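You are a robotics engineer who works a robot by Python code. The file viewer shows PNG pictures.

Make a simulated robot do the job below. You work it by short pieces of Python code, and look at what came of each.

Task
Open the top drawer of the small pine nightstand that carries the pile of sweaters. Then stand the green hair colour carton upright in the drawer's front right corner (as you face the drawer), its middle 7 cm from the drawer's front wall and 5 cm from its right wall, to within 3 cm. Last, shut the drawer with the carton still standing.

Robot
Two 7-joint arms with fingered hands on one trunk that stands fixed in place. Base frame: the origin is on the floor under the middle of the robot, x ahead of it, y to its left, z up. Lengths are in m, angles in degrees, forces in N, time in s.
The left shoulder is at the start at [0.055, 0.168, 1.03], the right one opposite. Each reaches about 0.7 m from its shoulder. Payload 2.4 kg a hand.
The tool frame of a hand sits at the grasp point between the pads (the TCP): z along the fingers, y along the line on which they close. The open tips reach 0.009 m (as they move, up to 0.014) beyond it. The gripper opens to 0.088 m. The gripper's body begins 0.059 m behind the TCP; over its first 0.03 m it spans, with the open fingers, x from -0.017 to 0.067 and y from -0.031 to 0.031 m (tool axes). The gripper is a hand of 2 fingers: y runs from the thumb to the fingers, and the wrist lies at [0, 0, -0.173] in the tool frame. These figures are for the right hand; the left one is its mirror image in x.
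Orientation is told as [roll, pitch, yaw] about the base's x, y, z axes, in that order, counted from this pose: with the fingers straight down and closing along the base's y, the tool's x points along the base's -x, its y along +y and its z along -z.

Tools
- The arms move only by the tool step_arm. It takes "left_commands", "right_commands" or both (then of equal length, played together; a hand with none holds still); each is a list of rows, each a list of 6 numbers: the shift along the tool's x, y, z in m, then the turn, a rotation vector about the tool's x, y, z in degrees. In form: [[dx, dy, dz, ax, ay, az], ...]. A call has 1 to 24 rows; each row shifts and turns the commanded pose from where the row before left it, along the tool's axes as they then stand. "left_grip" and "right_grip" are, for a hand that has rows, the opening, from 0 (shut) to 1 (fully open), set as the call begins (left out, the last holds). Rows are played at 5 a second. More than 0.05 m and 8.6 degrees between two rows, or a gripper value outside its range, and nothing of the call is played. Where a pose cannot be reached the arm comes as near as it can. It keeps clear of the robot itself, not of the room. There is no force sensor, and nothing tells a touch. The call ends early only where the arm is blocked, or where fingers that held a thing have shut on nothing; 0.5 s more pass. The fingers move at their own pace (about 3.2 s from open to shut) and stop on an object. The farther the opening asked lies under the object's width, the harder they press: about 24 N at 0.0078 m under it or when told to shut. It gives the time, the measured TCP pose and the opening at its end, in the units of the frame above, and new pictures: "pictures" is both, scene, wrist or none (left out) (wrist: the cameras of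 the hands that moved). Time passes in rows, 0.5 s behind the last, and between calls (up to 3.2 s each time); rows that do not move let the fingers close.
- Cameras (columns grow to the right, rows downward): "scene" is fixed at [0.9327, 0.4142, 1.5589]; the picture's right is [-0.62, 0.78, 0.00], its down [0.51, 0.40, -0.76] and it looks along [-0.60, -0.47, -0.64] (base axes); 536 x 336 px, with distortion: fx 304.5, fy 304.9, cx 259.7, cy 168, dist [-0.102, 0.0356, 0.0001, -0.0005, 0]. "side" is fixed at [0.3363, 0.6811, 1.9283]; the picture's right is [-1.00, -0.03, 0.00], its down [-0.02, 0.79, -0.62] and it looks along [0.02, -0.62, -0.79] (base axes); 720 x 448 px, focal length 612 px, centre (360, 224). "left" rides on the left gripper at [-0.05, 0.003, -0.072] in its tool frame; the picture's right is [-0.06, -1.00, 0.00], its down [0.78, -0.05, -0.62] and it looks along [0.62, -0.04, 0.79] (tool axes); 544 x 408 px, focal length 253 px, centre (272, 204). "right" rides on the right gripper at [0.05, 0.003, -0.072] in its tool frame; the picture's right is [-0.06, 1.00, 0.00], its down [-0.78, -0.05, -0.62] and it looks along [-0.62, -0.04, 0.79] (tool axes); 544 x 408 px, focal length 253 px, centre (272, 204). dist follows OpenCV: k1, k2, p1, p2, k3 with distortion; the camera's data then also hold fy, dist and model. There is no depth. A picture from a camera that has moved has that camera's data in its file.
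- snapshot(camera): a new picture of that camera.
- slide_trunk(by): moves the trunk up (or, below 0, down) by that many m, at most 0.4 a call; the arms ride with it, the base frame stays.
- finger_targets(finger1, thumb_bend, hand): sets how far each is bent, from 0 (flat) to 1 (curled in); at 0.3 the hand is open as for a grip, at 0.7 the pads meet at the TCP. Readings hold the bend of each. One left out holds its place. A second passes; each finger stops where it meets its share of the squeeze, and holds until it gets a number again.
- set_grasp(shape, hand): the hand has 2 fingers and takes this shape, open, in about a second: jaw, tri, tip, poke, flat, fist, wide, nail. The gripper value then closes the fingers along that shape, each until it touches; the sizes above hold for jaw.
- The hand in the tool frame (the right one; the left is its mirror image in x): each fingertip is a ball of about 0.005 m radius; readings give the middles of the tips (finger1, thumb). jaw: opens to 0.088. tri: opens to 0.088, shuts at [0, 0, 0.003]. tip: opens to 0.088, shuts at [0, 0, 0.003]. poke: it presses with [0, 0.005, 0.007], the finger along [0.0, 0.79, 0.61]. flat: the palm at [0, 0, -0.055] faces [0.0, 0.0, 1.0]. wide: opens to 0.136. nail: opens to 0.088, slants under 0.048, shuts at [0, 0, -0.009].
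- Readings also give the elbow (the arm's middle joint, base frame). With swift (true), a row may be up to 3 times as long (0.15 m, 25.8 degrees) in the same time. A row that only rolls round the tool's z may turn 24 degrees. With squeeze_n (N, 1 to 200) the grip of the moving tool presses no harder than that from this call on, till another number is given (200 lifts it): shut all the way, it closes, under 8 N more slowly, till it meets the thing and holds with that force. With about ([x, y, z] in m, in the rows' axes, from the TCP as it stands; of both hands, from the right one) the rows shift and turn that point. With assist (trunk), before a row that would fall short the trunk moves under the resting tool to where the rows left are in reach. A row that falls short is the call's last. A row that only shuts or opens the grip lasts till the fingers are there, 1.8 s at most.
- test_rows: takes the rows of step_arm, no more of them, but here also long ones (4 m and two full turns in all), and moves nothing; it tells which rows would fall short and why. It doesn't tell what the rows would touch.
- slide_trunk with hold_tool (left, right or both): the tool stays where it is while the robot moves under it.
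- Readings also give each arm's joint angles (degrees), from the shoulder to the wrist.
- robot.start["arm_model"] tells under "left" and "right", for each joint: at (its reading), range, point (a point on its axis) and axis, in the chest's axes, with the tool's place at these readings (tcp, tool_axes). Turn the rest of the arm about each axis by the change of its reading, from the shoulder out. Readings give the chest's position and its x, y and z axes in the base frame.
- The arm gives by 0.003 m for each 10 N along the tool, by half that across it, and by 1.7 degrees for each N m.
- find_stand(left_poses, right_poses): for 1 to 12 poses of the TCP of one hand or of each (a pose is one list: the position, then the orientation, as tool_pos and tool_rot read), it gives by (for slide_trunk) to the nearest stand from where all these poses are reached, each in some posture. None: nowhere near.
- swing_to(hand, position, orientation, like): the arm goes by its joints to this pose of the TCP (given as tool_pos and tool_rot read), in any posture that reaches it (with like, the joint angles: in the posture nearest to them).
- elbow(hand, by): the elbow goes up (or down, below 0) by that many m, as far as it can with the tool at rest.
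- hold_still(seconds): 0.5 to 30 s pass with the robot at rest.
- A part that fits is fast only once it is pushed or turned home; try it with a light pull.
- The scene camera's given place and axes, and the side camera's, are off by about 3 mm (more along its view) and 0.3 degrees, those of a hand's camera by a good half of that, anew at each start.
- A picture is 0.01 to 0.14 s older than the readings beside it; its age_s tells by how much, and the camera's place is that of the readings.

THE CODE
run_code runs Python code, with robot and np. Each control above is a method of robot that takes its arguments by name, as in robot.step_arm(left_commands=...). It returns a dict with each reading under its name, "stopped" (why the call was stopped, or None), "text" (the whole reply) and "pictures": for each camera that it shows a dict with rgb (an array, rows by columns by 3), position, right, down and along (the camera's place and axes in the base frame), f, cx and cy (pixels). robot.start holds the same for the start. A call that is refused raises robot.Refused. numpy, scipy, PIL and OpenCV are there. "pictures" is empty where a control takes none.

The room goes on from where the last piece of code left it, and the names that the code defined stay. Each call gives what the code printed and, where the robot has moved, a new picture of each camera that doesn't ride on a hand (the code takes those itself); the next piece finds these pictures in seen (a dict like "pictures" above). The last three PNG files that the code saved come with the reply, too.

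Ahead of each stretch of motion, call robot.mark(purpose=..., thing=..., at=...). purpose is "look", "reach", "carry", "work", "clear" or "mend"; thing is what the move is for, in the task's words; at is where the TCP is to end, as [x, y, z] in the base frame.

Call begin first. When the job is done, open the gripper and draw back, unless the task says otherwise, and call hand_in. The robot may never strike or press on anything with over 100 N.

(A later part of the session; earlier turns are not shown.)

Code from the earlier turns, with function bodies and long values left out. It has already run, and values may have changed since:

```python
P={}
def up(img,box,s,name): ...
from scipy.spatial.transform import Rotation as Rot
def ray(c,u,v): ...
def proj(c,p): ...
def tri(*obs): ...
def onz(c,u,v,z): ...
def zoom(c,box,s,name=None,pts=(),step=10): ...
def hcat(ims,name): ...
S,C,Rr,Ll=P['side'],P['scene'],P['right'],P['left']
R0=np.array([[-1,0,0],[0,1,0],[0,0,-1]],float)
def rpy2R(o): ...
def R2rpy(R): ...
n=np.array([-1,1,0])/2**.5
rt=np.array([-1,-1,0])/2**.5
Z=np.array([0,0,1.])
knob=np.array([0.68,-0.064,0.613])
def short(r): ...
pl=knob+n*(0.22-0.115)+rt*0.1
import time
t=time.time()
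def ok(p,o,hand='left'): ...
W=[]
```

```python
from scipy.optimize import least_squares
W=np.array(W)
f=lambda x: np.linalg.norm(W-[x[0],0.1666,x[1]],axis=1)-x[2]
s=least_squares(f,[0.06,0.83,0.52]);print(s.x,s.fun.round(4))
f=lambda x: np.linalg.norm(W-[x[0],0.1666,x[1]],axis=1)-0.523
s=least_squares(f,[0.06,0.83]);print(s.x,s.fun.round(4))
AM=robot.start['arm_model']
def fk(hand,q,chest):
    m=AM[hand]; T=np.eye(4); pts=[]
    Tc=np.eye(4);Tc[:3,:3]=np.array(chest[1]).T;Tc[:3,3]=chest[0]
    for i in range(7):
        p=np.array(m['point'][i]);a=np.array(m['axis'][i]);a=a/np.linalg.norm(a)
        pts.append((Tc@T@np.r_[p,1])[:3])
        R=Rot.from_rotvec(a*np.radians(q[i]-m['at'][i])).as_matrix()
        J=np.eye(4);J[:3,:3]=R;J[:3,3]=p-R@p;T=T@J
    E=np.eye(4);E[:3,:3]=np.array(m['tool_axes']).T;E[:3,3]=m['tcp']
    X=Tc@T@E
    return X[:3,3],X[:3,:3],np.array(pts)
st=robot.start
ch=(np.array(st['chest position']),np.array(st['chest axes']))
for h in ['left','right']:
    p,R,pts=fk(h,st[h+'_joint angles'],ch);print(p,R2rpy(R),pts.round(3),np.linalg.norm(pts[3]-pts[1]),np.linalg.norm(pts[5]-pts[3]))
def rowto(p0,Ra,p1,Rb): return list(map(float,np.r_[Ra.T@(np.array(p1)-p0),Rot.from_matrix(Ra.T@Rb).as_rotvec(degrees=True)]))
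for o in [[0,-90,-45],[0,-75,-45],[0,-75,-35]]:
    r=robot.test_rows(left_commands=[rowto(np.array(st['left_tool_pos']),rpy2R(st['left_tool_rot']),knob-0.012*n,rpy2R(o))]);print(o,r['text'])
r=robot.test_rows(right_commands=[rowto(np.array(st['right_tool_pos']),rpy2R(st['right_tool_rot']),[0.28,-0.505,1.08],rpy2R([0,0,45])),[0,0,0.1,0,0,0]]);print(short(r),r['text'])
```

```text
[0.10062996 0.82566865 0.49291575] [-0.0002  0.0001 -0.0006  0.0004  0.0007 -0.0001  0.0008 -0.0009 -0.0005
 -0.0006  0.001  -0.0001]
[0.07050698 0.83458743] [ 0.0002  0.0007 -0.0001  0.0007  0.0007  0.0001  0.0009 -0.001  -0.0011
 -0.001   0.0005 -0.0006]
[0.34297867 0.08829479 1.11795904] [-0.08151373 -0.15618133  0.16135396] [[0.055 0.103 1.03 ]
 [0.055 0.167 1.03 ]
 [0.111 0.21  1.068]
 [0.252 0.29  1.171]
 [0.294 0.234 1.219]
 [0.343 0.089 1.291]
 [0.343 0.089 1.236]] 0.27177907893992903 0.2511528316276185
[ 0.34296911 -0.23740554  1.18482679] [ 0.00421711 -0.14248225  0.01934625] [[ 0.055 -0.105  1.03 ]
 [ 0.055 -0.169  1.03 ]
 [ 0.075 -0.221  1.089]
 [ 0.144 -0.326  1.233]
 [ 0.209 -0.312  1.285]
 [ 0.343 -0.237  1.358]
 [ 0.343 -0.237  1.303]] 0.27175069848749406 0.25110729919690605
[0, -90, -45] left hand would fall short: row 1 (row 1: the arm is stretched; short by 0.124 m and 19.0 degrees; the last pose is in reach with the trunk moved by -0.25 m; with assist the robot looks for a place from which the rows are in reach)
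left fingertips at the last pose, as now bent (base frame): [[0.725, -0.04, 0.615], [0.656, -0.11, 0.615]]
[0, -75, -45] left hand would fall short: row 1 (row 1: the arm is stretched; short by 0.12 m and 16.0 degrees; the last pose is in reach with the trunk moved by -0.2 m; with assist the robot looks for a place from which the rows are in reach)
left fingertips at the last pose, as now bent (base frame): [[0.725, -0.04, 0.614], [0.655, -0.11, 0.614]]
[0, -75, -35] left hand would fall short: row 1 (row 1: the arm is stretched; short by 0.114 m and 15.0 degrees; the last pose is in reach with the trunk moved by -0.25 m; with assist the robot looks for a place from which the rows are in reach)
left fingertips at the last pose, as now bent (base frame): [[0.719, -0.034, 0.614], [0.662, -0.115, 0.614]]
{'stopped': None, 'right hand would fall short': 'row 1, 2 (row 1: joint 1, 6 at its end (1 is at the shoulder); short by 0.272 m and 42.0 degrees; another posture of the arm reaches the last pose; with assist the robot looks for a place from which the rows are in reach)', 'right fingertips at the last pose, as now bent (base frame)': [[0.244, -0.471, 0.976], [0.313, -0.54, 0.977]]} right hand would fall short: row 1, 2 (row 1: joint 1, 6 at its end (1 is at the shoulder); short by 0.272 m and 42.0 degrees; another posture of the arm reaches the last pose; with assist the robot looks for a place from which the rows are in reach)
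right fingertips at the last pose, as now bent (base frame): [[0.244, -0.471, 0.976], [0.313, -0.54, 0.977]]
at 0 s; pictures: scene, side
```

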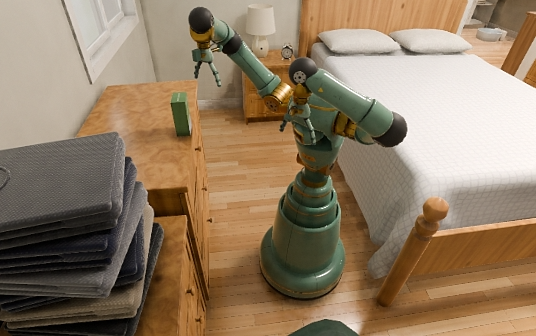

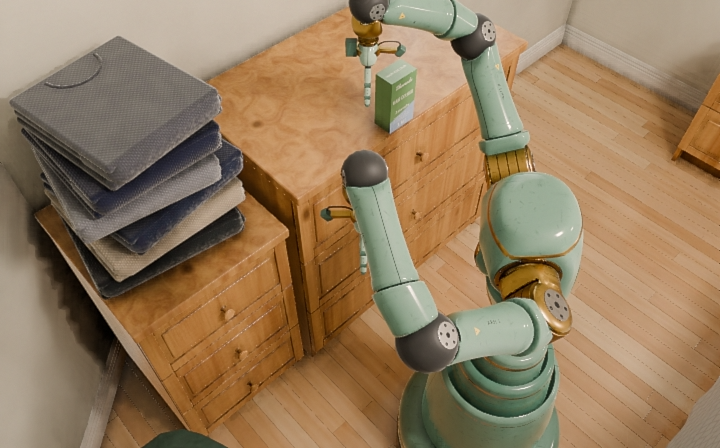

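```python
def ik(hand,p,R,chest,q0,w=0.0005):
    lo,hi=np.array(AM[hand]['range']).T
    q0=np.clip(np.array(q0,float),lo+.01,hi-.01)
    def f(q):
        pp,RR,_=fk(hand,q,chest)
        return np.r_[(pp-p)*10,Rot.from_matrix(RR@R.T).as_rotvec()*2,w*np.radians(q-q0)]
    s=least_squares(f,q0,bounds=(lo,hi),x_scale=50)
    return s.x,np.linalg.norm(s.fun[:3])/10,np.degrees(np.linalg.norm(s.fun[3:6])/2)
def mkrows(p0,Ra,poses):
    rows=[];p=np.array(p0,float);R=Ra
    for p1,R1 in poses:
        rows.append(rowto(p,R,p1,R1));p=np.array(p1,float);R=R1
    return rows
pr,Rr0=np.array(st['right_tool_pos']),rpy2R(st['right_tool_rot'])
plf,Rl0=np.array(st['left_tool_pos']),rpy2R(st['left_tool_rot'])
cart=np.array([0.28,-0.505,0.975])
def path_car(N=12,zend=1.05):
    out=[]
    for i in range(1,N+1):
        s=i/N; a=s*s*(3-2*s); b=1-(1-s)**2.5
        p=pr+(cart-pr)*a; p[2]=pr[2]+(zend-pr[2])*b
        out.append((p,rpy2R([0,0,45*a])))
    return out
ps=path_car()+[(cart+0.035*Z,rpy2R([0,0,45])),(cart,rpy2R([0,0,45]))]
print(robot.test_rows(right_commands=mkrows(pr,Rr0,ps))['text'])
q=st['right_joint angles']
for p,R in ps:
    q,e,a=ik('right',p,R,ch,q);print(p.round(3),q.round(0),round(e,4),round(a,1),fk('right',q,ch)[2][3].round(3))
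```

```text
right hand would fall short: row 6, 7, 8, 9, 10, 11, 12 (row 6: joint 1, 6 at its end (1 is at the shoulder); short by 0.028 m and 4.0 degrees; another posture of the arm reaches the last pose; with assist the robot looks for a place from which the rows are in reach)
right fingertips at the last pose, as now bent (base frame): [[0.244, -0.471, 0.971], [0.313, -0.54, 0.972]]
[ 0.347 -0.241  1.157] [ 168.   44. -129.   83.  -46.  111.  120.] 0.0 0.0 [ 0.143 -0.34   1.222]
[ 0.343 -0.256  1.135] [ 168.   49. -130.   89.  -49.  109.  118.] 0.0 0.0 [ 0.137 -0.358  1.208]
[ 0.338 -0.278  1.115] [ 169.   54. -132.   93.  -53.  109.  114.] 0.0 0.0 [ 0.129 -0.376  1.19 ]
[ 0.331 -0.306  1.098] [ 170.   60. -132.   95.  -57.  111.  107.] 0.0 0.0 [ 0.119 -0.394  1.168]
[ 0.323 -0.337  1.085] [ 169.   67. -130.   96.  -63.  115.   98.] 0.0 0.0 [ 0.112 -0.41   1.143]
[ 0.314 -0.371  1.074] [ 170.   71. -132.   94.  -68.  115.   87.] 0.0104 0.7 [ 0.105 -0.418  1.125]
[ 0.306 -0.404  1.065] [ 170.   74. -134.   89.  -73.  115.   74.] 0.0222 1.1 [ 0.102 -0.423  1.114]
[ 0.298 -0.435  1.059] [ 170.   75. -136.   83.  -77.  115.   61.] 0.0306 1.0 [ 0.102 -0.425  1.109]
[ 0.291 -0.463  1.054] [ 170.   74. -139.   75.  -79.  115.   48.] 0.0345 0.6 [ 0.103 -0.424  1.11 ]
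[ 0.285 -0.485  1.052] [ 170.   73. -141.   68.  -81.  115.   36.] 0.0344 1.2 [ 0.105 -0.423  1.114]
[ 0.281 -0.5    1.05 ] [ 170.   72. -143.   63.  -81.  115.   29.] 0.0326 1.8 [ 0.106 -0.421  1.117]
[ 0.28  -0.505  1.05 ] [ 170.   72. -144.   61.  -82.  115.   26.] 0.0316 2.0 [ 0.107 -0.421  1.118]
[ 0.28  -0.505  1.01 ] [ 170.   83. -138.   73.  -90.  115.   32.] 0.0259 0.7 [ 0.091 -0.435  1.074]
[ 0.28  -0.505  0.975] [ 92.  94. -59.  85. -92. 115.  35.] 0.0 0.0 [ 0.061 -0.44   1.043]
at 0 s; pictures: scene, side
```

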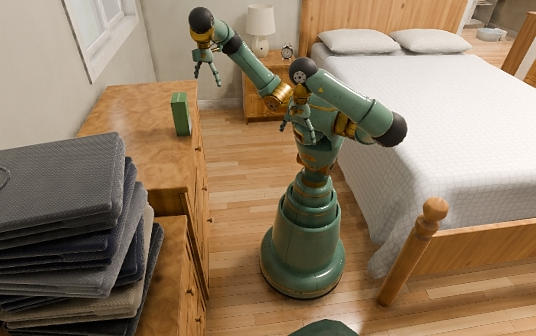

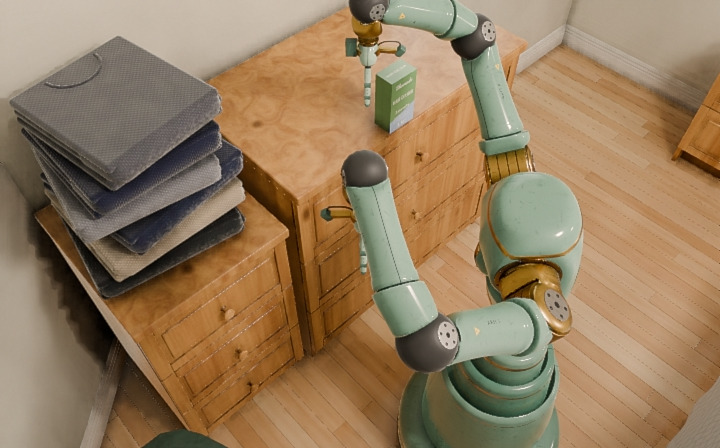

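```python
def chest_at(dz,pitch=None):
    if pitch is None: pitch=max(0,8.2-dz*30)
    a=np.radians(pitch)
    return (np.array([0.27*np.sin(a),-0.0017,1.0323+dz]),np.array([[np.cos(a),0,-np.sin(a)],[0,1,0],[np.sin(a),0,np.cos(a)]]))
def swivel(hand,p,R,chest,angs=range(-60,181,10)):
    sg=1 if hand=='left' else -1
    A=np.array(chest[1]); sh=chest[0]+A.T@np.array(AM[hand]['point'][1])
    w=np.array(p)-0.173*R[:,2]; d=w-sh; L=np.linalg.norm(d); d/=L
    a,b=0.27177,0.25113
    if L>a+b: return L,[]
    x=(a*a-b*b+L*L)/(2*L); h=(a*a-x*x)**.5
    u=Z-d*(d@Z);u/=np.linalg.norm(u); v=np.cross(u,d)*sg
    out=[]
    for an in angs:
        e=sh+d*x+h*(u*np.cos(np.radians(an))+v*np.sin(np.radians(an)))
        ua=A@(e-sh)/a
        j1=np.degrees(np.arctan2(ua[0],-ua[2])); j2=np.degrees(np.arcsin(ua[1]*sg))
        j6=np.degrees(np.arccos((w-e)@R[:,2]/b))
        out.append((an,round(j1),round(j2),round(j6)))
    return L,out
def Rg(theta,yaw=45): return rpy2R([0,0,yaw])@Rot.from_euler('y',theta,degrees=True).as_matrix()
print(Rg(15).round(2))
for dz in [0,0.05,0.1,0.15]:
  for th in [0,15,25]:
    for z in [0.985,1.04]:
        L,o=swivel('right',[0.28,-0.503,z],Rg(th),chest_at(dz),range(-90,181,15))
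        print(dz,th,z,round(L,3),[x for x in o if -66<=x[1]<=170 and x[3]<=115])
```

```text
[[-0.68 -0.71 -0.18]
 [-0.68  0.71 -0.18]
 [ 0.26  0.   -0.97]]
0 0 0.985 0.423 [(-90, 114, 20, 104), (-75, 122, 18, 95), (-60, 131, 18, 87), (-45, 140, 19, 80), (-30, 149, 22, 75), (-15, 157, 26, 71), (0, 165, 31, 70)]
0 0 1.04 0.442 [(-90, 121, 21, 110), (-75, 128, 19, 102), (-60, 136, 18, 95), (-45, 145, 19, 89), (-30, 152, 21, 85), (-15, 160, 24, 82), (0, 167, 28, 81)]
0 15 0.985 0.415 [(-90, 112, 12, 92), (-75, 121, 11, 84), (-60, 130, 11, 77), (-45, 139, 13, 71), (-30, 147, 17, 67), (-15, 155, 21, 66), (0, 162, 27, 67), (15, 168, 34, 71)]
0 15 1.04 0.434 [(-90, 119, 14, 99), (-75, 127, 12, 92), (-60, 135, 12, 85), (-45, 143, 13, 81), (-30, 151, 16, 78), (-15, 158, 20, 77), (0, 165, 25, 78)]
0 25 0.985 0.411 [(-90, 111, 8, 85), (-75, 120, 7, 77), (-60, 129, 8, 71), (-45, 137, 10, 66), (-30, 146, 14, 64), (-15, 153, 19, 65), (0, 160, 26, 68), (15, 165, 33, 73), (30, 170, 41, 81)]
0 25 1.04 0.429 [(-90, 117, 9, 92), (-75, 126, 8, 85), (-60, 134, 8, 79), (-45, 142, 10, 76), (-30, 150, 13, 74), (-15, 157, 18, 75), (0, 163, 23, 77), (15, 168, 30, 82)]
0.05 0 0.985 0.414 [(-90, 106, 19, 98), (-75, 115, 18, 89), (-60, 124, 19, 80), (-45, 133, 21, 73), (-30, 142, 24, 67), (-15, 151, 29, 63), (0, 158, 34, 61), (15, 166, 41, 63), (105, 122, 90, 108)]
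0.05 0 1.04 0.428 [(-90, 113, 20, 104), (-75, 121, 18, 96), (-60, 130, 18, 88), (-45, 139, 19, 81), (-30, 147, 22, 76), (-15, 155, 26, 72), (0, 162, 31, 71), (15, 169, 37, 72), (105, 169, 83, 113)]
0.05 15 0.985 0.408 [(-90, 105, 11, 87), (-75, 114, 11, 78), (-60, 123, 12, 70), (-45, 132, 15, 64), (-30, 140, 19, 60), (-15, 148, 24, 58), (0, 155, 31, 60), (15, 162, 38, 64), (30, 167, 46, 70), (90, 162, 81, 106)]
0.05 15 1.04 0.421 [(-90, 111, 12, 93), (-75, 120, 11, 85), (-60, 129, 12, 78), (-45, 137, 13, 72), (-30, 145, 17, 69), (-15, 153, 22, 68), (0, 160, 27, 69), (15, 166, 34, 73), (90, 168, 75, 112)]
0.05 25 0.985 0.405 [(-90, 104, 7, 80), (-75, 113, 7, 72), (-60, 122, 8, 64), (-45, 131, 12, 59), (-30, 139, 16, 57), (-15, 146, 22, 58), (0, 152, 29, 61), (15, 158, 37, 67), (30, 163, 45, 75), (45, 166, 54, 83), (60, 167, 63, 93), (75, 162, 72, 103), (90, 140, 80, 112)]
0.05 25 1.04 0.417 [(-90, 110, 8, 86), (-75, 119, 7, 78), (-60, 127, 8, 72), (-45, 136, 10, 68), (-30, 144, 14, 66), (-15, 151, 20, 67), (0, 157, 26, 70), (15, 163, 33, 75), (30, 167, 41, 82), (45, 170, 50, 90), (75, 167, 67, 108)]
0.1 0 0.985 0.412 [(-90, 98, 18, 93), (-75, 108, 18, 83), (-60, 117, 20, 74), (-45, 126, 23, 66), (-30, 135, 27, 60), (-15, 143, 32, 55), (0, 151, 38, 54), (15, 158, 45, 55), (30, 165, 53, 60), (105, 10, 84, 102), (120, 20, 75, 112)]
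0.1 0 1.04 0.419 [(-90, 105, 18, 99), (-75, 114, 18, 90), (-60, 123, 18, 81), (-45, 132, 21, 74), (-30, 140, 24, 68), (-15, 149, 28, 64), (0, 156, 34, 63), (15, 163, 41, 64), (30, 170, 48, 68), (105, 119, 88, 108)]
0.1 15 0.985 0.406 [(-90, 98, 11, 82), (-75, 107, 11, 73), (-60, 116, 13, 64), (-45, 125, 17, 57), (-30, 133, 22, 53), (-15, 140, 28, 51), (0, 147, 35, 53), (15, 153, 42, 57), (30, 158, 51, 64), (45, 162, 59, 73), (60, 164, 68, 82), (75, 161, 77, 92), (90, 122, 85, 101), (105, 47, 81, 111)]
0.1 15 1.04 0.413 [(-90, 104, 11, 88), (-75, 113, 11, 79), (-60, 122, 12, 71), (-45, 131, 15, 65), (-30, 139, 19, 61), (-15, 146, 24, 60), (0, 153, 31, 61), (15, 159, 38, 65), (30, 164, 46, 72), (45, 168, 54, 79), (75, 169, 72, 97), (90, 154, 80, 107)]
0.1 25 0.985 0.405 [(-90, 96, 7, 75), (-75, 106, 7, 66), (-60, 114, 10, 59), (-45, 123, 14, 54), (-30, 131, 19, 51), (-15, 137, 25, 51), (0, 144, 33, 55), (15, 149, 41, 61), (30, 153, 50, 69), (45, 155, 59, 78), (60, 154, 68, 88), (75, 143, 76, 98), (90, 103, 81, 107)]
0.1 25 1.04 0.411 [(-90, 103, 7, 81), (-75, 112, 7, 73), (-60, 121, 9, 66), (-45, 129, 12, 61), (-30, 137, 16, 59), (-15, 144, 22, 59), (0, 150, 29, 63), (15, 156, 37, 68), (30, 160, 45, 76), (45, 162, 54, 84), (60, 163, 63, 94), (75, 157, 71, 103), (90, 135, 78, 113)]
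0.15 0 0.985 0.416 [(-90, 91, 18, 88), (-75, 100, 19, 78), (-60, 109, 21, 69), (-45, 118, 25, 61), (-30, 126, 30, 54), (-15, 133, 36, 49), (0, 141, 43, 48), (15, 147, 50, 49), (30, 154, 58, 54), (45, 160, 66, 61), (60, 165, 75, 69), (75, 166, 84, 78), (90, 18, 87, 88), (105, 10, 79, 97), (120, 15, 70, 106), (135, 20, 62, 114)]
0.15 0 1.04 0.416 [(-90, 97, 18, 93), (-75, 107, 18, 84), (-60, 116, 20, 75), (-45, 124, 23, 67), (-30, 133, 27, 61), (-15, 141, 32, 57), (0, 148, 38, 55), (15, 155, 45, 57), (30, 162, 53, 61), (45, 168, 61, 67), (105, 26, 85, 103), (120, 25, 76, 112)]
0.15 15 0.985 0.412 [(-90, 90, 11, 77), (-75, 99, 12, 68), (-60, 108, 15, 59), (-45, 116, 19, 52), (-30, 124, 25, 47), (-15, 131, 31, 46), (0, 137, 38, 47), (15, 142, 46, 52), (30, 146, 55, 59), (45, 148, 64, 68), (60, 147, 73, 77), (75, 130, 81, 87), (90, 66, 83, 96), (105, 32, 76, 105), (120, 27, 67, 113)]
0.15 15 1.04 0.411 [(-90, 97, 11, 83), (-75, 106, 11, 74), (-60, 115, 13, 65), (-45, 123, 17, 59), (-30, 131, 22, 54), (-15, 138, 27, 53), (0, 145, 34, 54), (15, 151, 42, 59), (30, 155, 50, 65), (45, 159, 59, 74), (60, 160, 68, 83), (75, 154, 76, 92), (90, 119, 83, 102), (105, 55, 81, 111)]
0.15 25 0.985 0.412 [(-90, 89, 7, 71), (-75, 98, 8, 62), (-60, 106, 12, 54), (-45, 114, 16, 49), (-30, 121, 22, 46), (-15, 128, 29, 47), (0, 133, 36, 51), (15, 137, 44, 57), (30, 140, 53, 65), (45, 140, 62, 74), (60, 134, 71, 84), (75, 114, 78, 93), (90, 70, 79, 102), (105, 42, 73, 111)]
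0.15 25 1.04 0.411 [(-90, 95, 7, 76), (-75, 104, 8, 68), (-60, 113, 10, 61), (-45, 121, 14, 55), (-30, 129, 19, 53), (-15, 136, 25, 53), (0, 141, 32, 57), (15, 146, 40, 63), (30, 150, 49, 70), (45, 152, 58, 79), (60, 150, 67, 89), (75, 139, 75, 98), (90, 104, 80, 108)]
at 0 s; pictures: none, as the robot has not moved
```

```python
def ik_sw(hand,p,R,chest,q0,an):
    sg=1 if hand=='left' else -1
    A=np.array(chest[1]); sh=chest[0]+A.T@np.array(AM[hand]['point'][1])
    w=np.array(p)-0.173*R[:,2]; d=w-sh; L=np.linalg.norm(d); d/=L
    a,b=0.27177,0.25113
    x=(a*a-b*b+L*L)/(2*L); h=max(a*a-x*x,0)**.5
    u=Z-d*(d@Z);u/=np.linalg.norm(u); v=np.cross(u,d)*sg
    e=sh+d*x+h*(u*np.cos(np.radians(an))+v*np.sin(np.radians(an)))
    def f(q):
        pp,RR,pts=fk(hand,q,chest)
        return np.r_[(pp-p)*10,Rot.from_matrix(RR@R.T).as_rotvec()*2,(pts[3]-e)*3]
    s=least_squares(f,np.array(q0,float),x_scale=50,method='lm'); return s.x,s.cost
q0=np.array(st['right_joint angles'])
for an in [0,-10,-20]:
    q=q0
    for s_ in np.linspace(0.1,1,10):
        q,c=ik_sw('right',pr+(np.array([0.28,-0.503,1.06])-pr)*s_,Rg(0,45*s_),ch,q,45+(an-45)*s_)
    print(an,q.round(1),c)
    if an==-10: qh=q
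for s_ in np.linspace(0,1,11):
    p,R,pts=fk('right',q0+(qh-q0)*s_,ch);print(p.round(3),R2rpy(R).round(0),pts[3].round(3))
# fingertips overlay
tips=[]
for h in ['left','right']:
    for t_ in st[h+'_fingertips']: tips.append(np.array(st[h+'_tool_pos'])+rpy2R(st[h+'_tool_rot'])@np.array(t_))
    tips.append(np.array(st[h+'_tool_pos'])+rpy2R(st[h+'_tool_rot'])@np.array([0,0,-0.173]))
for t_ in tips: print(t_.round(3),proj(S,t_).round(1),proj(C,t_).round(1))
hcat([zoom(S,(335,0,400,120),8,pts=tips),zoom(S,(325,140,400,285),8,pts=tips)],'a.png')
hcat([zoom(C,(175,0,235,100),10,pts=tips),zoom(C,(270,50,330,155),10,pts=tips)],'b.png')
```

```text
0 [ 1.712e+02  2.320e+01 -2.325e+02  7.290e+01 -1.000e-01  7.870e+01
 -1.100e+01] 2.2994239679300484e-09
-10 [ 166.2   20.  -238.9   72.9    9.    79.2  -17.2] 2.7733369023437175e-09
-20 [ 160.8   17.3 -245.4   72.9   18.    80.7  -23.3] 3.2950132714663845e-09
[ 0.343 -0.237  1.185] [ 0. -0.  0.] [ 0.144 -0.326  1.233]
[ 0.355 -0.247  1.155] [3. 5. 8.] [ 0.149 -0.321  1.234]
[ 0.363 -0.261  1.127] [ 7.  9. 15.] [ 0.154 -0.317  1.235]
[ 0.367 -0.279  1.101] [11. 10. 21.] [ 0.158 -0.313  1.236]
[ 0.367 -0.302  1.079] [15.  9. 26.] [ 0.16  -0.309  1.237]
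[ 0.364 -0.329  1.06 ] [17.  7. 29.] [ 0.162 -0.306  1.239]
[ 0.357 -0.36   1.047] [17.  4. 32.] [ 0.163 -0.302  1.241]
[ 0.345 -0.394  1.039] [16.  1. 35.] [ 0.163 -0.298  1.243]
[ 0.328 -0.43   1.039] [12. -1. 38.] [ 0.163 -0.294  1.246]
[ 0.307 -0.467  1.045] [ 6. -2. 41.] [ 0.161 -0.289  1.249]
[ 0.28  -0.503  1.06 ] [ 0. -0. 45.] [ 0.16  -0.283  1.253]
[0.347 0.139 1.114] [361.9 272.8] [317.9 141.9]
[0.347 0.041 1.114] [362.9 224.3] [285.9 128.7]
[0.348 0.09  1.289] [362.6 175.2] [308.   70.5]
[ 0.349 -0.188  1.18 ] [365.2 104.6] [222.1  83.4]
[ 0.348 -0.285  1.18 ] [366.2  71.1] [199.4  75.1]
[ 0.349 -0.236  1.356] [366.1   3.3] [204.1  17.3]
at 0 s; pictures: a.png, b.png
```

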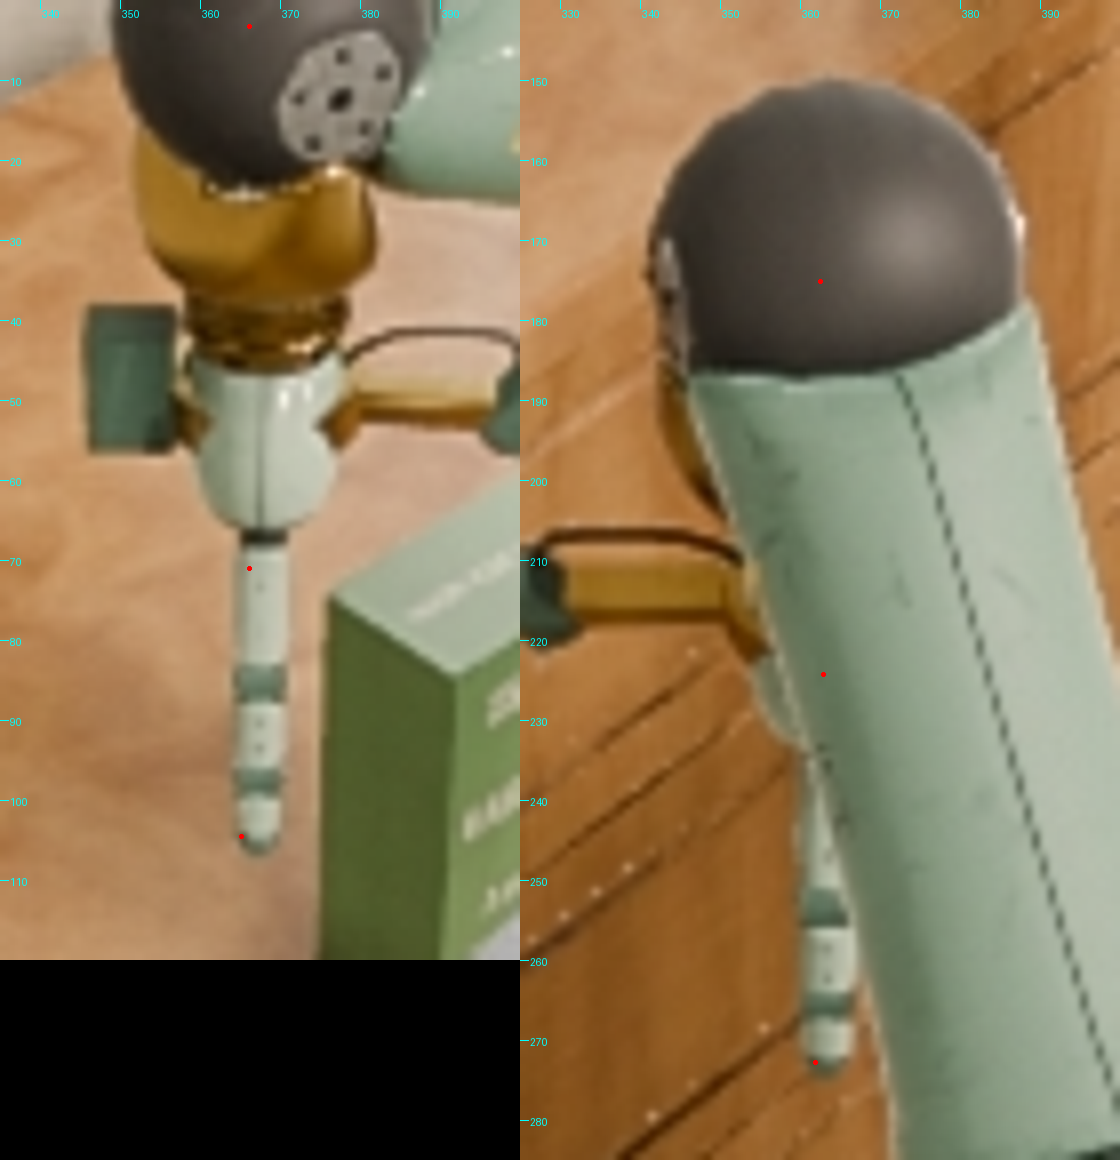

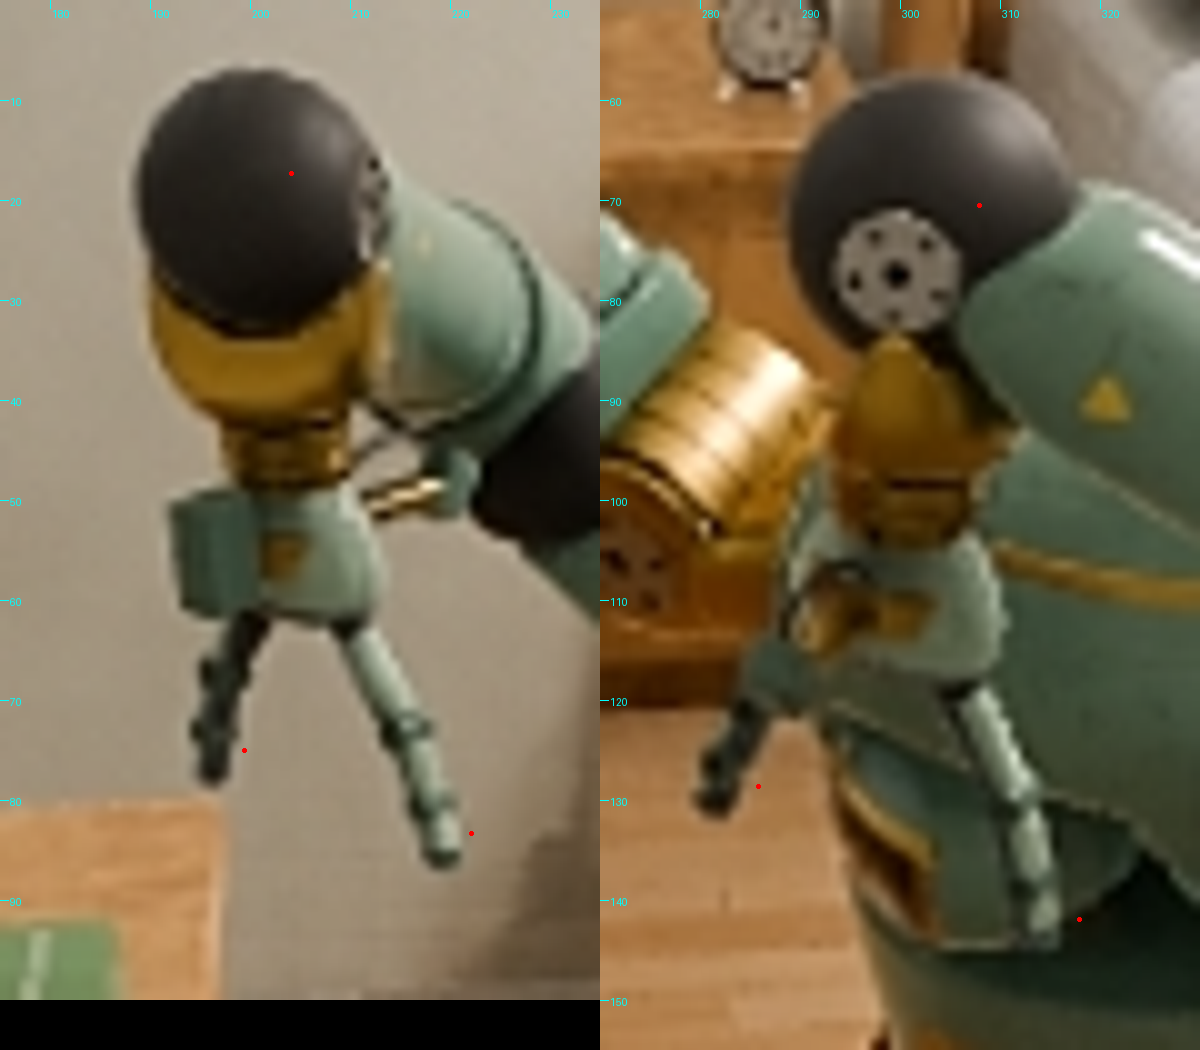

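```python
def corr(c,x):
    c=dict(c);M=np.array([c['right'],c['down'],c['along']]).T
    c['position']=np.array(c['position'])+M@x[3:6]
    M=M@Rot.from_rotvec(x[:3]).as_matrix()
    c['right'],c['down'],c['along']=M.T;return c
known=[(tips[0],'side',363,272),(tips[2],'side',364.3,173),(tips[3],'side',367.2,104),(tips[5],'side',368.3,3.3),
       (tips[0],'scene',314.3,142.8),(tips[1],'scene',281.8,129.6),(tips[2],'scene',303,71.2),(tips[3],'scene',219,84.8),(tips[4],'scene',196.3,76.7),(tips[5],'scene',201,19.8)]
pts={'knobh':[('side',230,314.5),('scene',192.8,290.7),('right',341,168.5)],
'knobb':[('side',223,308),('scene',185.8,291.7),('right',336,172)],
'knob2':[('side',243.3,355.3),('scene',201,320),('right',328,138)],
'dcorner':[('side',297.5,199.5),('scene',187,187.3),('right',288,156)],
'knot':[('side',186.5,268),('scene',157.5,278),('right',336.5,222.3)],
'nsr':[('side',288.3,229.8),('scene',186,215.3)],
'nsl':[('side',134.5,338),('right',397.5,240)]}
cobs=[((1,1,1),'side',391.9,84.4),((1,1,1),'scene',185,102),((1,-1,1),'side',376.2,74.3),((1,-1,1),'scene',170.3,103),
((-1,-1,1),'side',400.5,58.6),((-1,-1,1),'scene',172.5,92.2),((-1,1,1),'side',417,68.5),((-1,1,1),'scene',186.5,91.7),
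((1,1,0),'side',389.8,134.2),((1,1,0),'scene',190.3,135.7),((1,1,0),'right',106,14),((1,-1,0),'side',374.6,123),((1,-1,0),'scene',177.2,136.5),((1,-1,0),'right',93,52),((-1,1,0),'side',413,118.3)]
def cpt(b,s):
    a=b[3];u=np.array([np.cos(a),np.sin(a),0]);v=np.array([-np.sin(a),np.cos(a),0])
    return np.array(b[:3])+u*s[0]*b[4]/2+v*s[1]*b[5]/2+Z*s[2]*b[6]
names=list(pts);cn=['side','scene','right']
def res(x):
    cams={c:corr(P[c],x[6*i:6*i+6]) for i,c in enumerate(cn)};r=[]
    for i,c in enumerate(cn):
        k=0.6 if c=='right' else 1
        r+=list(x[6*i:6*i+3]/np.radians(0.3*k))+list(x[6*i+3:6*i+6]/(np.array([.003,.003,.006])*k))
    for p,c,u,v in known: r+=list((proj(cams[c],p)-[u,v])/1.0)
    b=x[18:25]
    for s_,c,u,v in cobs: r+=list((proj(cams[c],cpt(b,s_))-[u,v])/0.5)
    X=x[25:].reshape(-1,3)
    for j,k in enumerate(names):
        for c,u,v in pts[k]: r+=list((proj(cams[c],X[j])-[u,v])/0.7)
    r+=[(X[4,2]-X[5,2])/.001,(X[4,2]-X[6,2])/.001,(X[3,2]-b[2])/.001]+list((X[0,:2]-X[2,:2])/.001)+[(X[0,2]-X[1,2])/.001]
    return np.array(r)
x0=np.r_[np.zeros(18),[0.28,-0.505,0.85,np.pi/4,0.085,0.055,0.155],np.concatenate([tri(*[(P[c],u,v) for c,u,v in pts[k]])[0] for k in names])]
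s=least_squares(res,x0);print(s.cost,len(s.fun))
CX={c:s.x[6*i:6*i+6] for i,c in enumerate(cn)}
for c in cn: print(c,np.degrees(CX[c][:3]).round(2),CX[c][3:].round(4))
box=s.x[18:25];print('box',box.round(4),np.degrees(box[3]))
for k,p in zip(names,s.x[25:].reshape(-1,3)): print(k,p.round(4),'n',round(p@n,4),'r',round(p@rt,4))
cart=np.r_[box[:2],0.985]
for dz in [0.1,0.15,0.2]:
    ps=[(pr,Rr0)]+path_car()+[(cart+0.03*Z,Rg(0)),(cart,Rg(0))]
    ps=[(p-dz*Z,R) for p,R in ps]
    print(dz,robot.test_rows(right_commands=mkrows(pr,Rr0,ps))['text'])
```

```text
22.17962399538502 112
side [-0.12 -0.08  0.02] [-0.0011  0.0002 -0.0031]
scene [0.15 0.33 0.05] [ 0.0041 -0.0002 -0.0036]
right [-0.   -0.04 -0.02] [-0.0004  0.0021 -0.0014]
box [ 0.2825 -0.4885  0.865   0.7974  0.0844  0.0535  0.1552] 45.684922542080805
knobh [ 0.6783 -0.0578  0.6169] n -0.5205 r -0.4388
knobb [ 0.6942 -0.073   0.617 ] n -0.5425 r -0.4392
knob2 [ 0.6789 -0.0576  0.3951] n -0.5208 r -0.4393
dcorner [ 0.5031 -0.2197  0.8644] n -0.5111 r -0.2004
knot [ 0.7564 -0.0934  0.7613] n -0.6009 r -0.4688
nsr [ 0.5361 -0.2115  0.761 ] n -0.5287 r -0.2296
nsl [0.8332 0.0848 0.7611] n -0.5291 r -0.6491
0.1 every row is in reach
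right fingertips at the last pose, as now bent (base frame): [[0.247, -0.454, 0.881], [0.316, -0.524, 0.882]]
0.15 every row is in reach
right fingertips at the last pose, as now bent (base frame): [[0.247, -0.454, 0.831], [0.316, -0.524, 0.832]]
0.2 every row is in reach
right fingertips at the last pose, as now bent (base frame): [[0.247, -0.454, 0.781], [0.316, -0.524, 0.782]]
at 0 s; pictures: scene, side
```

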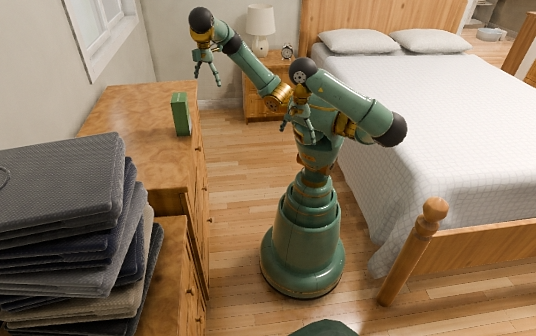

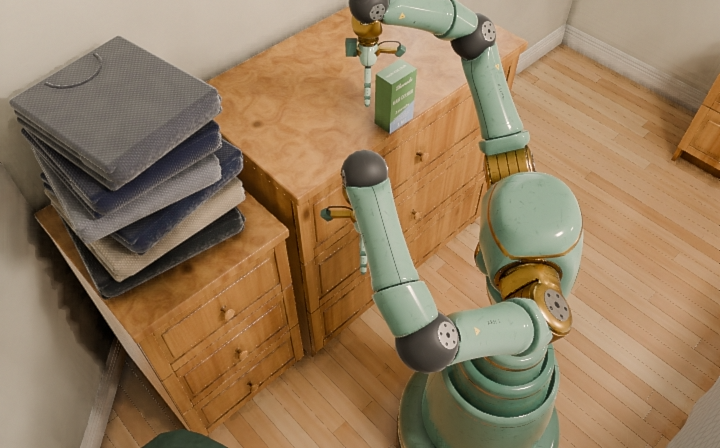

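```python
knob=np.array([0.6783,-0.0578,0.617])
cart=np.r_[box[:2],0.995]
ps=[(pr,Rr0)]+path_car(zend=1.062)+[(cart+0.03*Z,Rg(0)),(cart,Rg(0))]
t_=robot.test_rows(right_commands=mkrows(pr,Rr0,[(p-0.13*Z,R) for p,R in ps]))['text'];print(t_)
def show(r):
    global st,ch
    st={**st,**r}; ch=(np.array(st['chest position']),np.array(st['chest axes'])); print(r['text'])
if t_.startswith('every'):
    robot.mark(purpose='reach',thing='green hair colour carton',at=[float(v) for v in cart])
    show(robot.slide_trunk(by=0.13,hold_tool='both'))
    pr,Rr0=np.array(st['right_tool_pos']),rpy2R(st['right_tool_rot'])
    ps=path_car(zend=1.062)+[(cart+0.03*Z,Rg(0)),(cart,Rg(0))]
    print(robot.test_rows(right_commands=mkrows(pr,Rr0,ps))['text'])
```

```text
every row is in reach
right fingertips at the last pose, as now bent (base frame): [[0.247, -0.454, 0.861], [0.316, -0.524, 0.862]]
clock: 2.3
left_tool_pos: [0.3457, 0.0882, 1.1164]
left_tool_rot: [0.1, 0.3, 0.0]
left_opening: 0.088
left_shape: jaw
left_bend: [0.3, 0.3]
left_fingertips: [[0.0, 0.049, 0.0027], [-0.0005, -0.0494, 0.0025]]
left_joint angles: [114.9, 39.0, -87.5, 110.6, 111.0, -98.7, 163.6]
left_elbow: [0.2469, 0.3171, 1.2417]
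right_tool_pos: [0.3462, -0.2371, 1.1813]
right_tool_rot: [0.0, 0.3, 0.0]
right_opening: 0.088
right_shape: jaw
right_bend: [0.3, 0.3]
right_fingertips: [[-0.0001, 0.0483, 0.0037], [-0.0004, -0.0498, 0.0033]]
right_joint angles: [159.7, 51.0, -135.6, 102.0, -52.8, 94.5, 126.4]
right_elbow: [0.1311, -0.3639, 1.3231]
trunk travel left (down, up): [-0.391, 0.459]
chest position: [0.0204, -0.0006, 1.1611]
chest axes: [[0.9975, 0.0, -0.071], [0.0, 1.0, 0.0005], [0.071, -0.0005, 0.9975]]
every row is in reach
right fingertips at the last pose, as now bent (base frame): [[0.249, -0.453, 0.993], [0.319, -0.523, 0.994]]
at 2 s; pictures: scene, side
```

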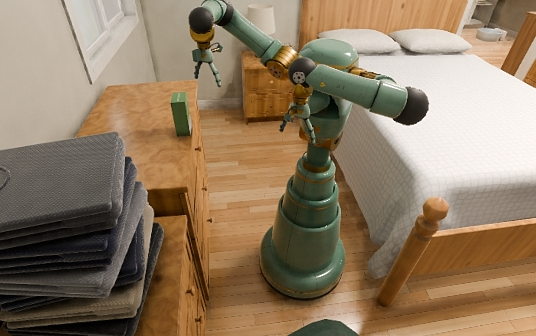

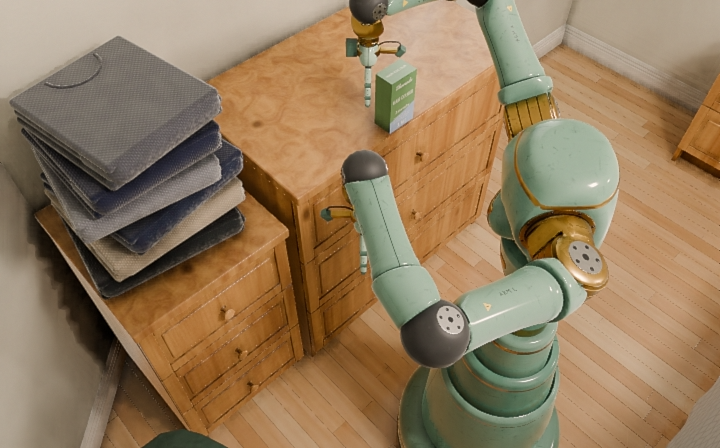

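```python
def cur(h): return np.array(st[h+'_tool_pos']),rpy2R(st[h+'_tool_rot'])
def go(left=None,right=None,test=False,pictures='both',**kw):
    a={}
    if left is not None: a['left_commands']=mkrows(*cur('left'),left)
    if right is not None: a['right_commands']=mkrows(*cur('right'),right)
    for k,v in a.items():
        v=np.array(v);print(k,len(v),'max step',np.linalg.norm(v[:,:3],axis=1).max().round(4),np.linalg.norm(v[:,3:],axis=1).max().round(2))
    t=robot.test_rows(**a)['text']
    if test or not t.startswith('every'):
        print('TEST:',t);return None
    r=robot.step_arm(**a,pictures=pictures,**kw);show(r);print('stopped',r['stopped']);return r
r=go(right=path_car(N=10,zend=1.062))
H1=r['pictures']['right']
print({k:v for k,v in H1.items() if k!='rgb'})
H1=robot.snapshot(camera='right')['pictures']['right']
cs=[cpt(box,(a,b,c)) for a in(1,-1) for b in (1,-1) for c in (0,1)]
zoom(corr(H1,CX['right']),(0,0,544,408),2.5,'a.png',pts=cs,step=20)
```

```text
right_commands 10 max step 0.0403 6.66
clock: 5.3
left_tool_pos: [0.3457, 0.0889, 1.1166]
left_tool_rot: [0.1, 0.2, 0.0]
left_opening: 0.088
left_shape: jaw
left_bend: [0.3, 0.3]
left_fingertips: [[0.0, 0.049, 0.0027], [-0.0005, -0.0494, 0.0025]]
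left_joint angles: [114.8, 39.1, -87.6, 110.6, 110.8, -98.6, 163.5]
left_elbow: [0.2484, 0.3162, 1.2427]
right_tool_pos: [0.2826, -0.4883, 1.0631]
right_tool_rot: [-0.1, -0.2, 44.8]
right_opening: 0.088
right_shape: jaw
right_bend: [0.3, 0.3]
right_fingertips: [[-0.0001, 0.0483, 0.0037], [-0.0004, -0.0498, 0.0033]]
right_joint angles: [142.8, 94.9, -118.5, 89.5, -94.0, 109.8, 40.0]
right_elbow: [0.0455, -0.4386, 1.1565]
right joints allow a turn about the tool's z of: [130.0, -210.0]
trunk travel left (down, up): [-0.391, 0.459]
chest position: [0.02, -0.0001, 1.1616]
chest axes: [[0.9976, 0.0001, -0.0699], [0.0, 1.0, 0.0012], [0.0699, -0.0012, 0.9975]]
stopped None
{'position': array([ 0.2449, -0.521 ,  1.1345]), 'right': array([-0.6607,  0.7507, -0.0031]), 'down': array([0.5862, 0.5185, 0.6225]), 'along': array([ 0.4689,  0.4094, -0.7826]), 'f': 253.3, 'cx': 272.0, 'cy': 204.0, 'age_s': 0.027}
at 5 s; pictures: scene, side, a.png
```

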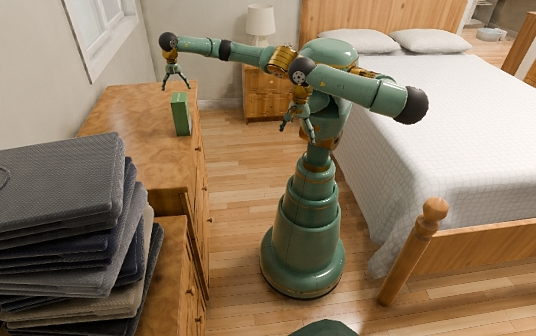

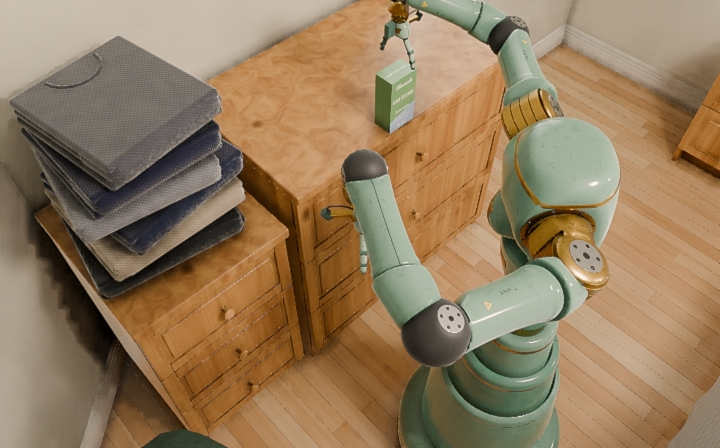

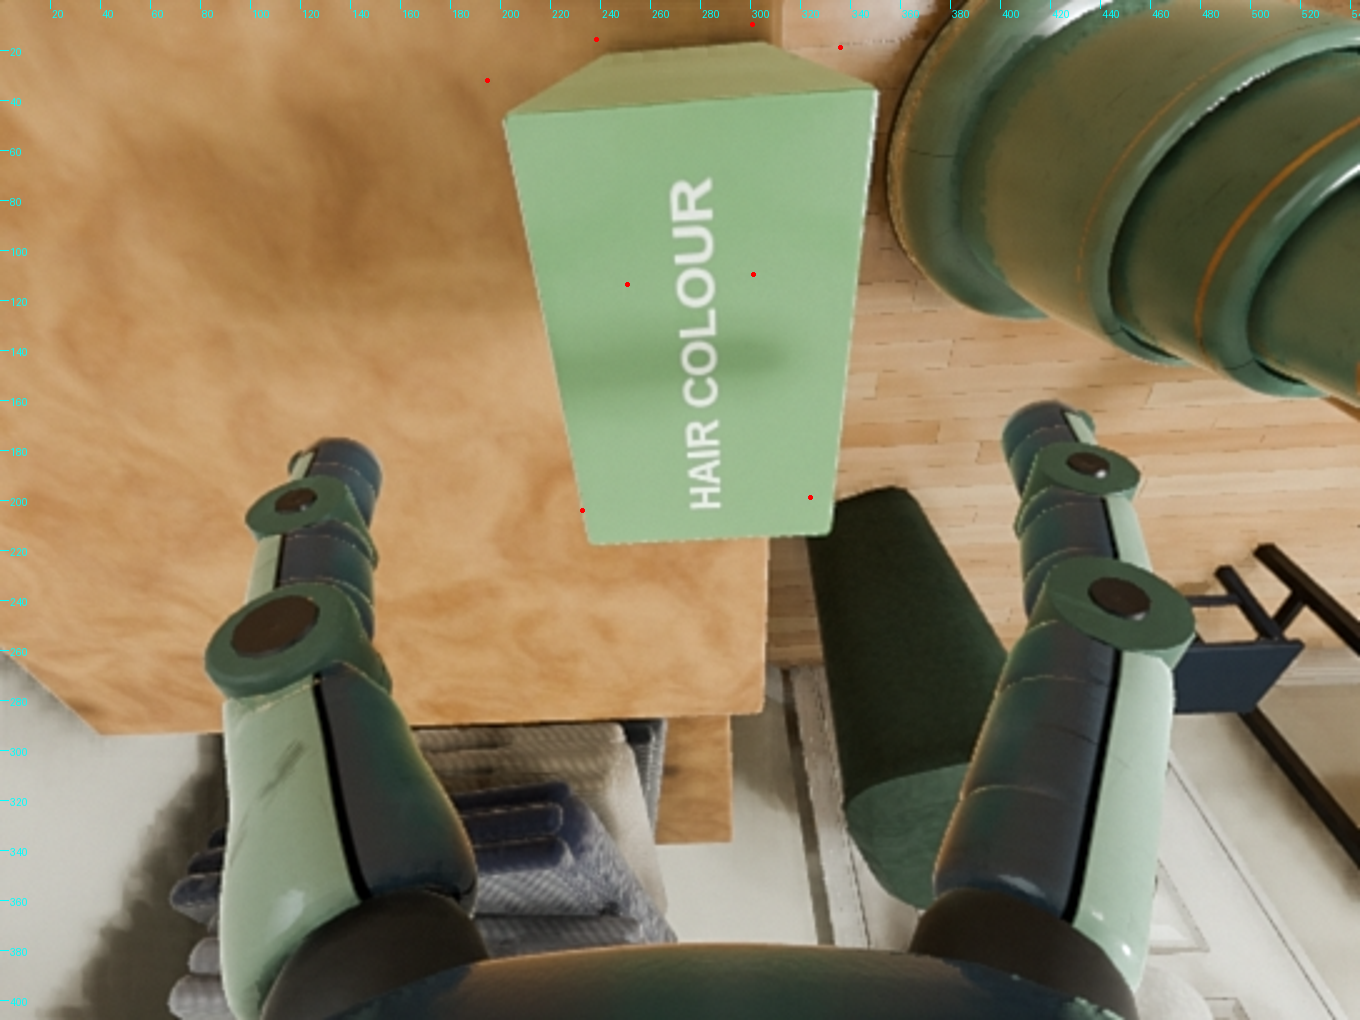

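```python
P['right1']=H1
cobs+= [((-1,-1,1),'right1',201,46.5),((-1,1,1),'right1',351.5,34.5),((1,1,1),'right1',332.8,213.5),((1,-1,1),'right1',235.5,218),((-1,-1,0),'right1',242,21.5),((-1,1,0),'right1',307,16.5)]
pts['dcorner'].append(('right1',305.3,284.8));pts['nsl'].append(('right1',292.6,336.5))
def res(x):
    cams={c:corr(P[c],x[6*i:6*i+6]) for i,c in enumerate(cn)};r=[]
    cams['right1']=corr(P['right1'],x[12:18]+x[-6:]); r+=list(x[-6:-3]/np.radians(.15))+list(x[-3:]/.001)
    for i,c in enumerate(cn):
        k=0.6 if c=='right' else 1
        r+=list(x[6*i:6*i+3]/np.radians(0.3*k))+list(x[6*i+3:6*i+6]/(np.array([.003,.003,.006])*k))
    for p,c,u,v in known: r+=list((proj(cams[c],p)-[u,v])/1.0)
    b=x[18:25]
    for s_,c,u,v in cobs: r+=list((proj(cams[c],cpt(b,s_))-[u,v])/(0.5 if c!='right1' else 1))
    X=x[25:-6].reshape(-1,3)
    for j,k in enumerate(names):
        for c,u,v in pts[k]: r+=list((proj(cams[c],X[j])-[u,v])/0.7)
    r+=[(X[4,2]-X[5,2])/.001,(X[4,2]-X[6,2])/.001,(X[3,2]-b[2])/.001]+list((X[0,:2]-X[2,:2])/.001)+[(X[0,2]-X[1,2])/.001]
    return np.array(r)
s=least_squares(res,np.r_[s.x,np.zeros(6)]);print(s.cost,len(s.fun));BA=s
CX={c:s.x[6*i:6*i+6] for i,c in enumerate(cn)}
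for c in cn: print(c,np.degrees(CX[c][:3]).round(2),CX[c][3:].round(4))
box=s.x[18:25];print('box',box.round(4),np.degrees(box[3]))
for k,p in zip(names,s.x[25:-6].reshape(-1,3)): print(k,p.round(4),'n',round(p@n,4),'r',round(p@rt,4))
p_,R_=cur('right');Hc=corr(H1,CX['right'])
for t_ in st['right_fingertips']: print(proj(Hc,p_+R_@np.array(t_)),proj(H1,p_+R_@np.array(t_)))
```

```text
31.26751157516953 134
side [-0.08 -0.11 -0.02] [-0.0006  0.0003  0.0004]
scene [0.23 0.42 0.18] [ 0.0031  0.0003 -0.0033]
right [-0.03 -0.04 -0.01] [-0.0002  0.001   0.002 ]
box [ 0.2837 -0.4831  0.8698  0.7893  0.0835  0.0539  0.1548] 45.2256609954857
knobh [ 0.6775 -0.0586  0.6181] n -0.5205 r -0.4376
knobb [ 0.6933 -0.0738  0.6181] n -0.5425 r -0.438
knob2 [ 0.6781 -0.0584  0.3973] n -0.5208 r -0.4381
dcorner [ 0.5018 -0.2185  0.8688] n -0.5093 r -0.2003
knot [ 0.7555 -0.0944  0.7611] n -0.6009 r -0.4674
nsr [ 0.5356 -0.2125  0.761 ] n -0.529 r -0.2285
nsl [0.8324 0.0832 0.7607] n -0.5298 r -0.6474
[414.36871426 171.91908632] [410.34070482 175.69440982]
[131.93183013 187.34465578] [134.37713843 190.68197558]
at 5 s; pictures: none, as the robot has not moved
```

```python
from scipy.spatial.transform import Slerp
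def sm(s): return s*s*(3-2*s)
def slerp(Ra,Rb,a): return Ra@Rot.from_rotvec(Rot.from_matrix(Ra.T@Rb).as_rotvec()*a).as_matrix()
def line(p0,Ra,p1,Rb,N,f=sm): return [(np.array(p0)+(np.array(p1)-p0)*f(i/N),slerp(Ra,Rb,f(i/N))) for i in range(1,N+1)]
cart=np.array([0.2837,-0.4831,1.000])
robot.mark(purpose='reach',thing='green hair colour carton',at=[float(v) for v in cart])
r=go(right=line(*cur('right'),cart,Rg(0,45.2),4),pictures='none')
r=robot.step_arm(right_commands=[[0]*6],right_grip=0,squeeze_n=14,pictures='both');show(r)
H2=robot.snapshot(camera='right')['pictures']['right']
zoom(H2,(0,0,544,408),2,'a.png',step=20)
hcat([zoom(r['pictures']['side'],(360,20,440,140),7),zoom(r['pictures']['scene'],(150,60,210,145),10)],'b.png')
```

```text
right_commands 4 max step 0.0218 0.16
clock: 6.5
left_tool_pos: [0.3457, 0.0889, 1.1167]
left_tool_rot: [0.1, 0.2, 0.0]
left_opening: 0.088
left_shape: jaw
left_bend: [0.3, 0.3]
left_fingertips: [[0.0, 0.049, 0.0027], [-0.0005, -0.0494, 0.0025]]
left_joint angles: [114.8, 39.1, -87.6, 110.6, 110.8, -98.6, 163.5]
left_elbow: [0.2484, 0.3162, 1.2427]
right_tool_pos: [0.2842, -0.4828, 1.0009]
right_tool_rot: [0.1, -0.2, 45.4]
right_opening: 0.088
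right_shape: jaw
right_bend: [0.3, 0.3]
right_fingertips: [[-0.0001, 0.0483, 0.0037], [-0.0004, -0.0498, 0.0033]]
right_joint angles: [135.7, 97.9, -123.2, 93.3, -94.7, 98.4, 41.3]
right_elbow: [0.0364, -0.4396, 1.145]
right joints allow a turn about the tool's z of: [130.0, -210.0]
trunk travel left (down, up): [-0.391, 0.459]
chest position: [0.0199, -0.0001, 1.1616]
chest axes: [[0.9976, 0.0001, -0.0699], [0.0, 1.0, 0.0013], [0.0699, -0.0013, 0.9976]]
stopped None
clock: 9.2
left_tool_pos: [0.3458, 0.0888, 1.1167]
left_tool_rot: [0.1, 0.2, 0.0]
left_opening: 0.088
left_shape: jaw
left_bend: [0.3, 0.3]
left_fingertips: [[0.0, 0.049, 0.0027], [-0.0005, -0.0494, 0.0025]]
left_joint angles: [114.8, 39.1, -87.6, 110.6, 110.8, -98.6, 163.5]
left_elbow: [0.2484, 0.3162, 1.2427]
right_tool_pos: [0.2842, -0.4829, 1.0007]
right_tool_rot: [0.1, -0.2, 45.4]
right_opening: 0.0471
right_shape: jaw
right_bend: [0.5, 0.47]
right_fingertips: [[0.0, 0.0265, 0.0028], [-0.0001, -0.0321, 0.0024]]
right_joint angles: [135.7, 97.9, -123.2, 93.3, -94.7, 98.4, 41.3]
right_elbow: [0.0364, -0.4396, 1.145]
right joints allow a turn about the tool's z of: [130.0, -210.0]
trunk travel left (down, up): [-0.391, 0.459]
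chest position: [0.0201, -0.0002, 1.1616]
chest axes: [[0.9975, 0.0001, -0.07], [0.0, 1.0, 0.0014], [0.07, -0.0014, 0.9975]]
Traceback (most recent call last):
  File "code15", line 12, in <module>
    hcat([zoom(r['pictures']['side'],(360,20,440,140),7),zoom(r['pictures']['scene'],(150,60,210,145),10)],'b.png')
               ~~~~~~~~~~~~~^^^^^^^^
KeyError: 'side'
at 9 s; pictures: scene, side, a.png
```

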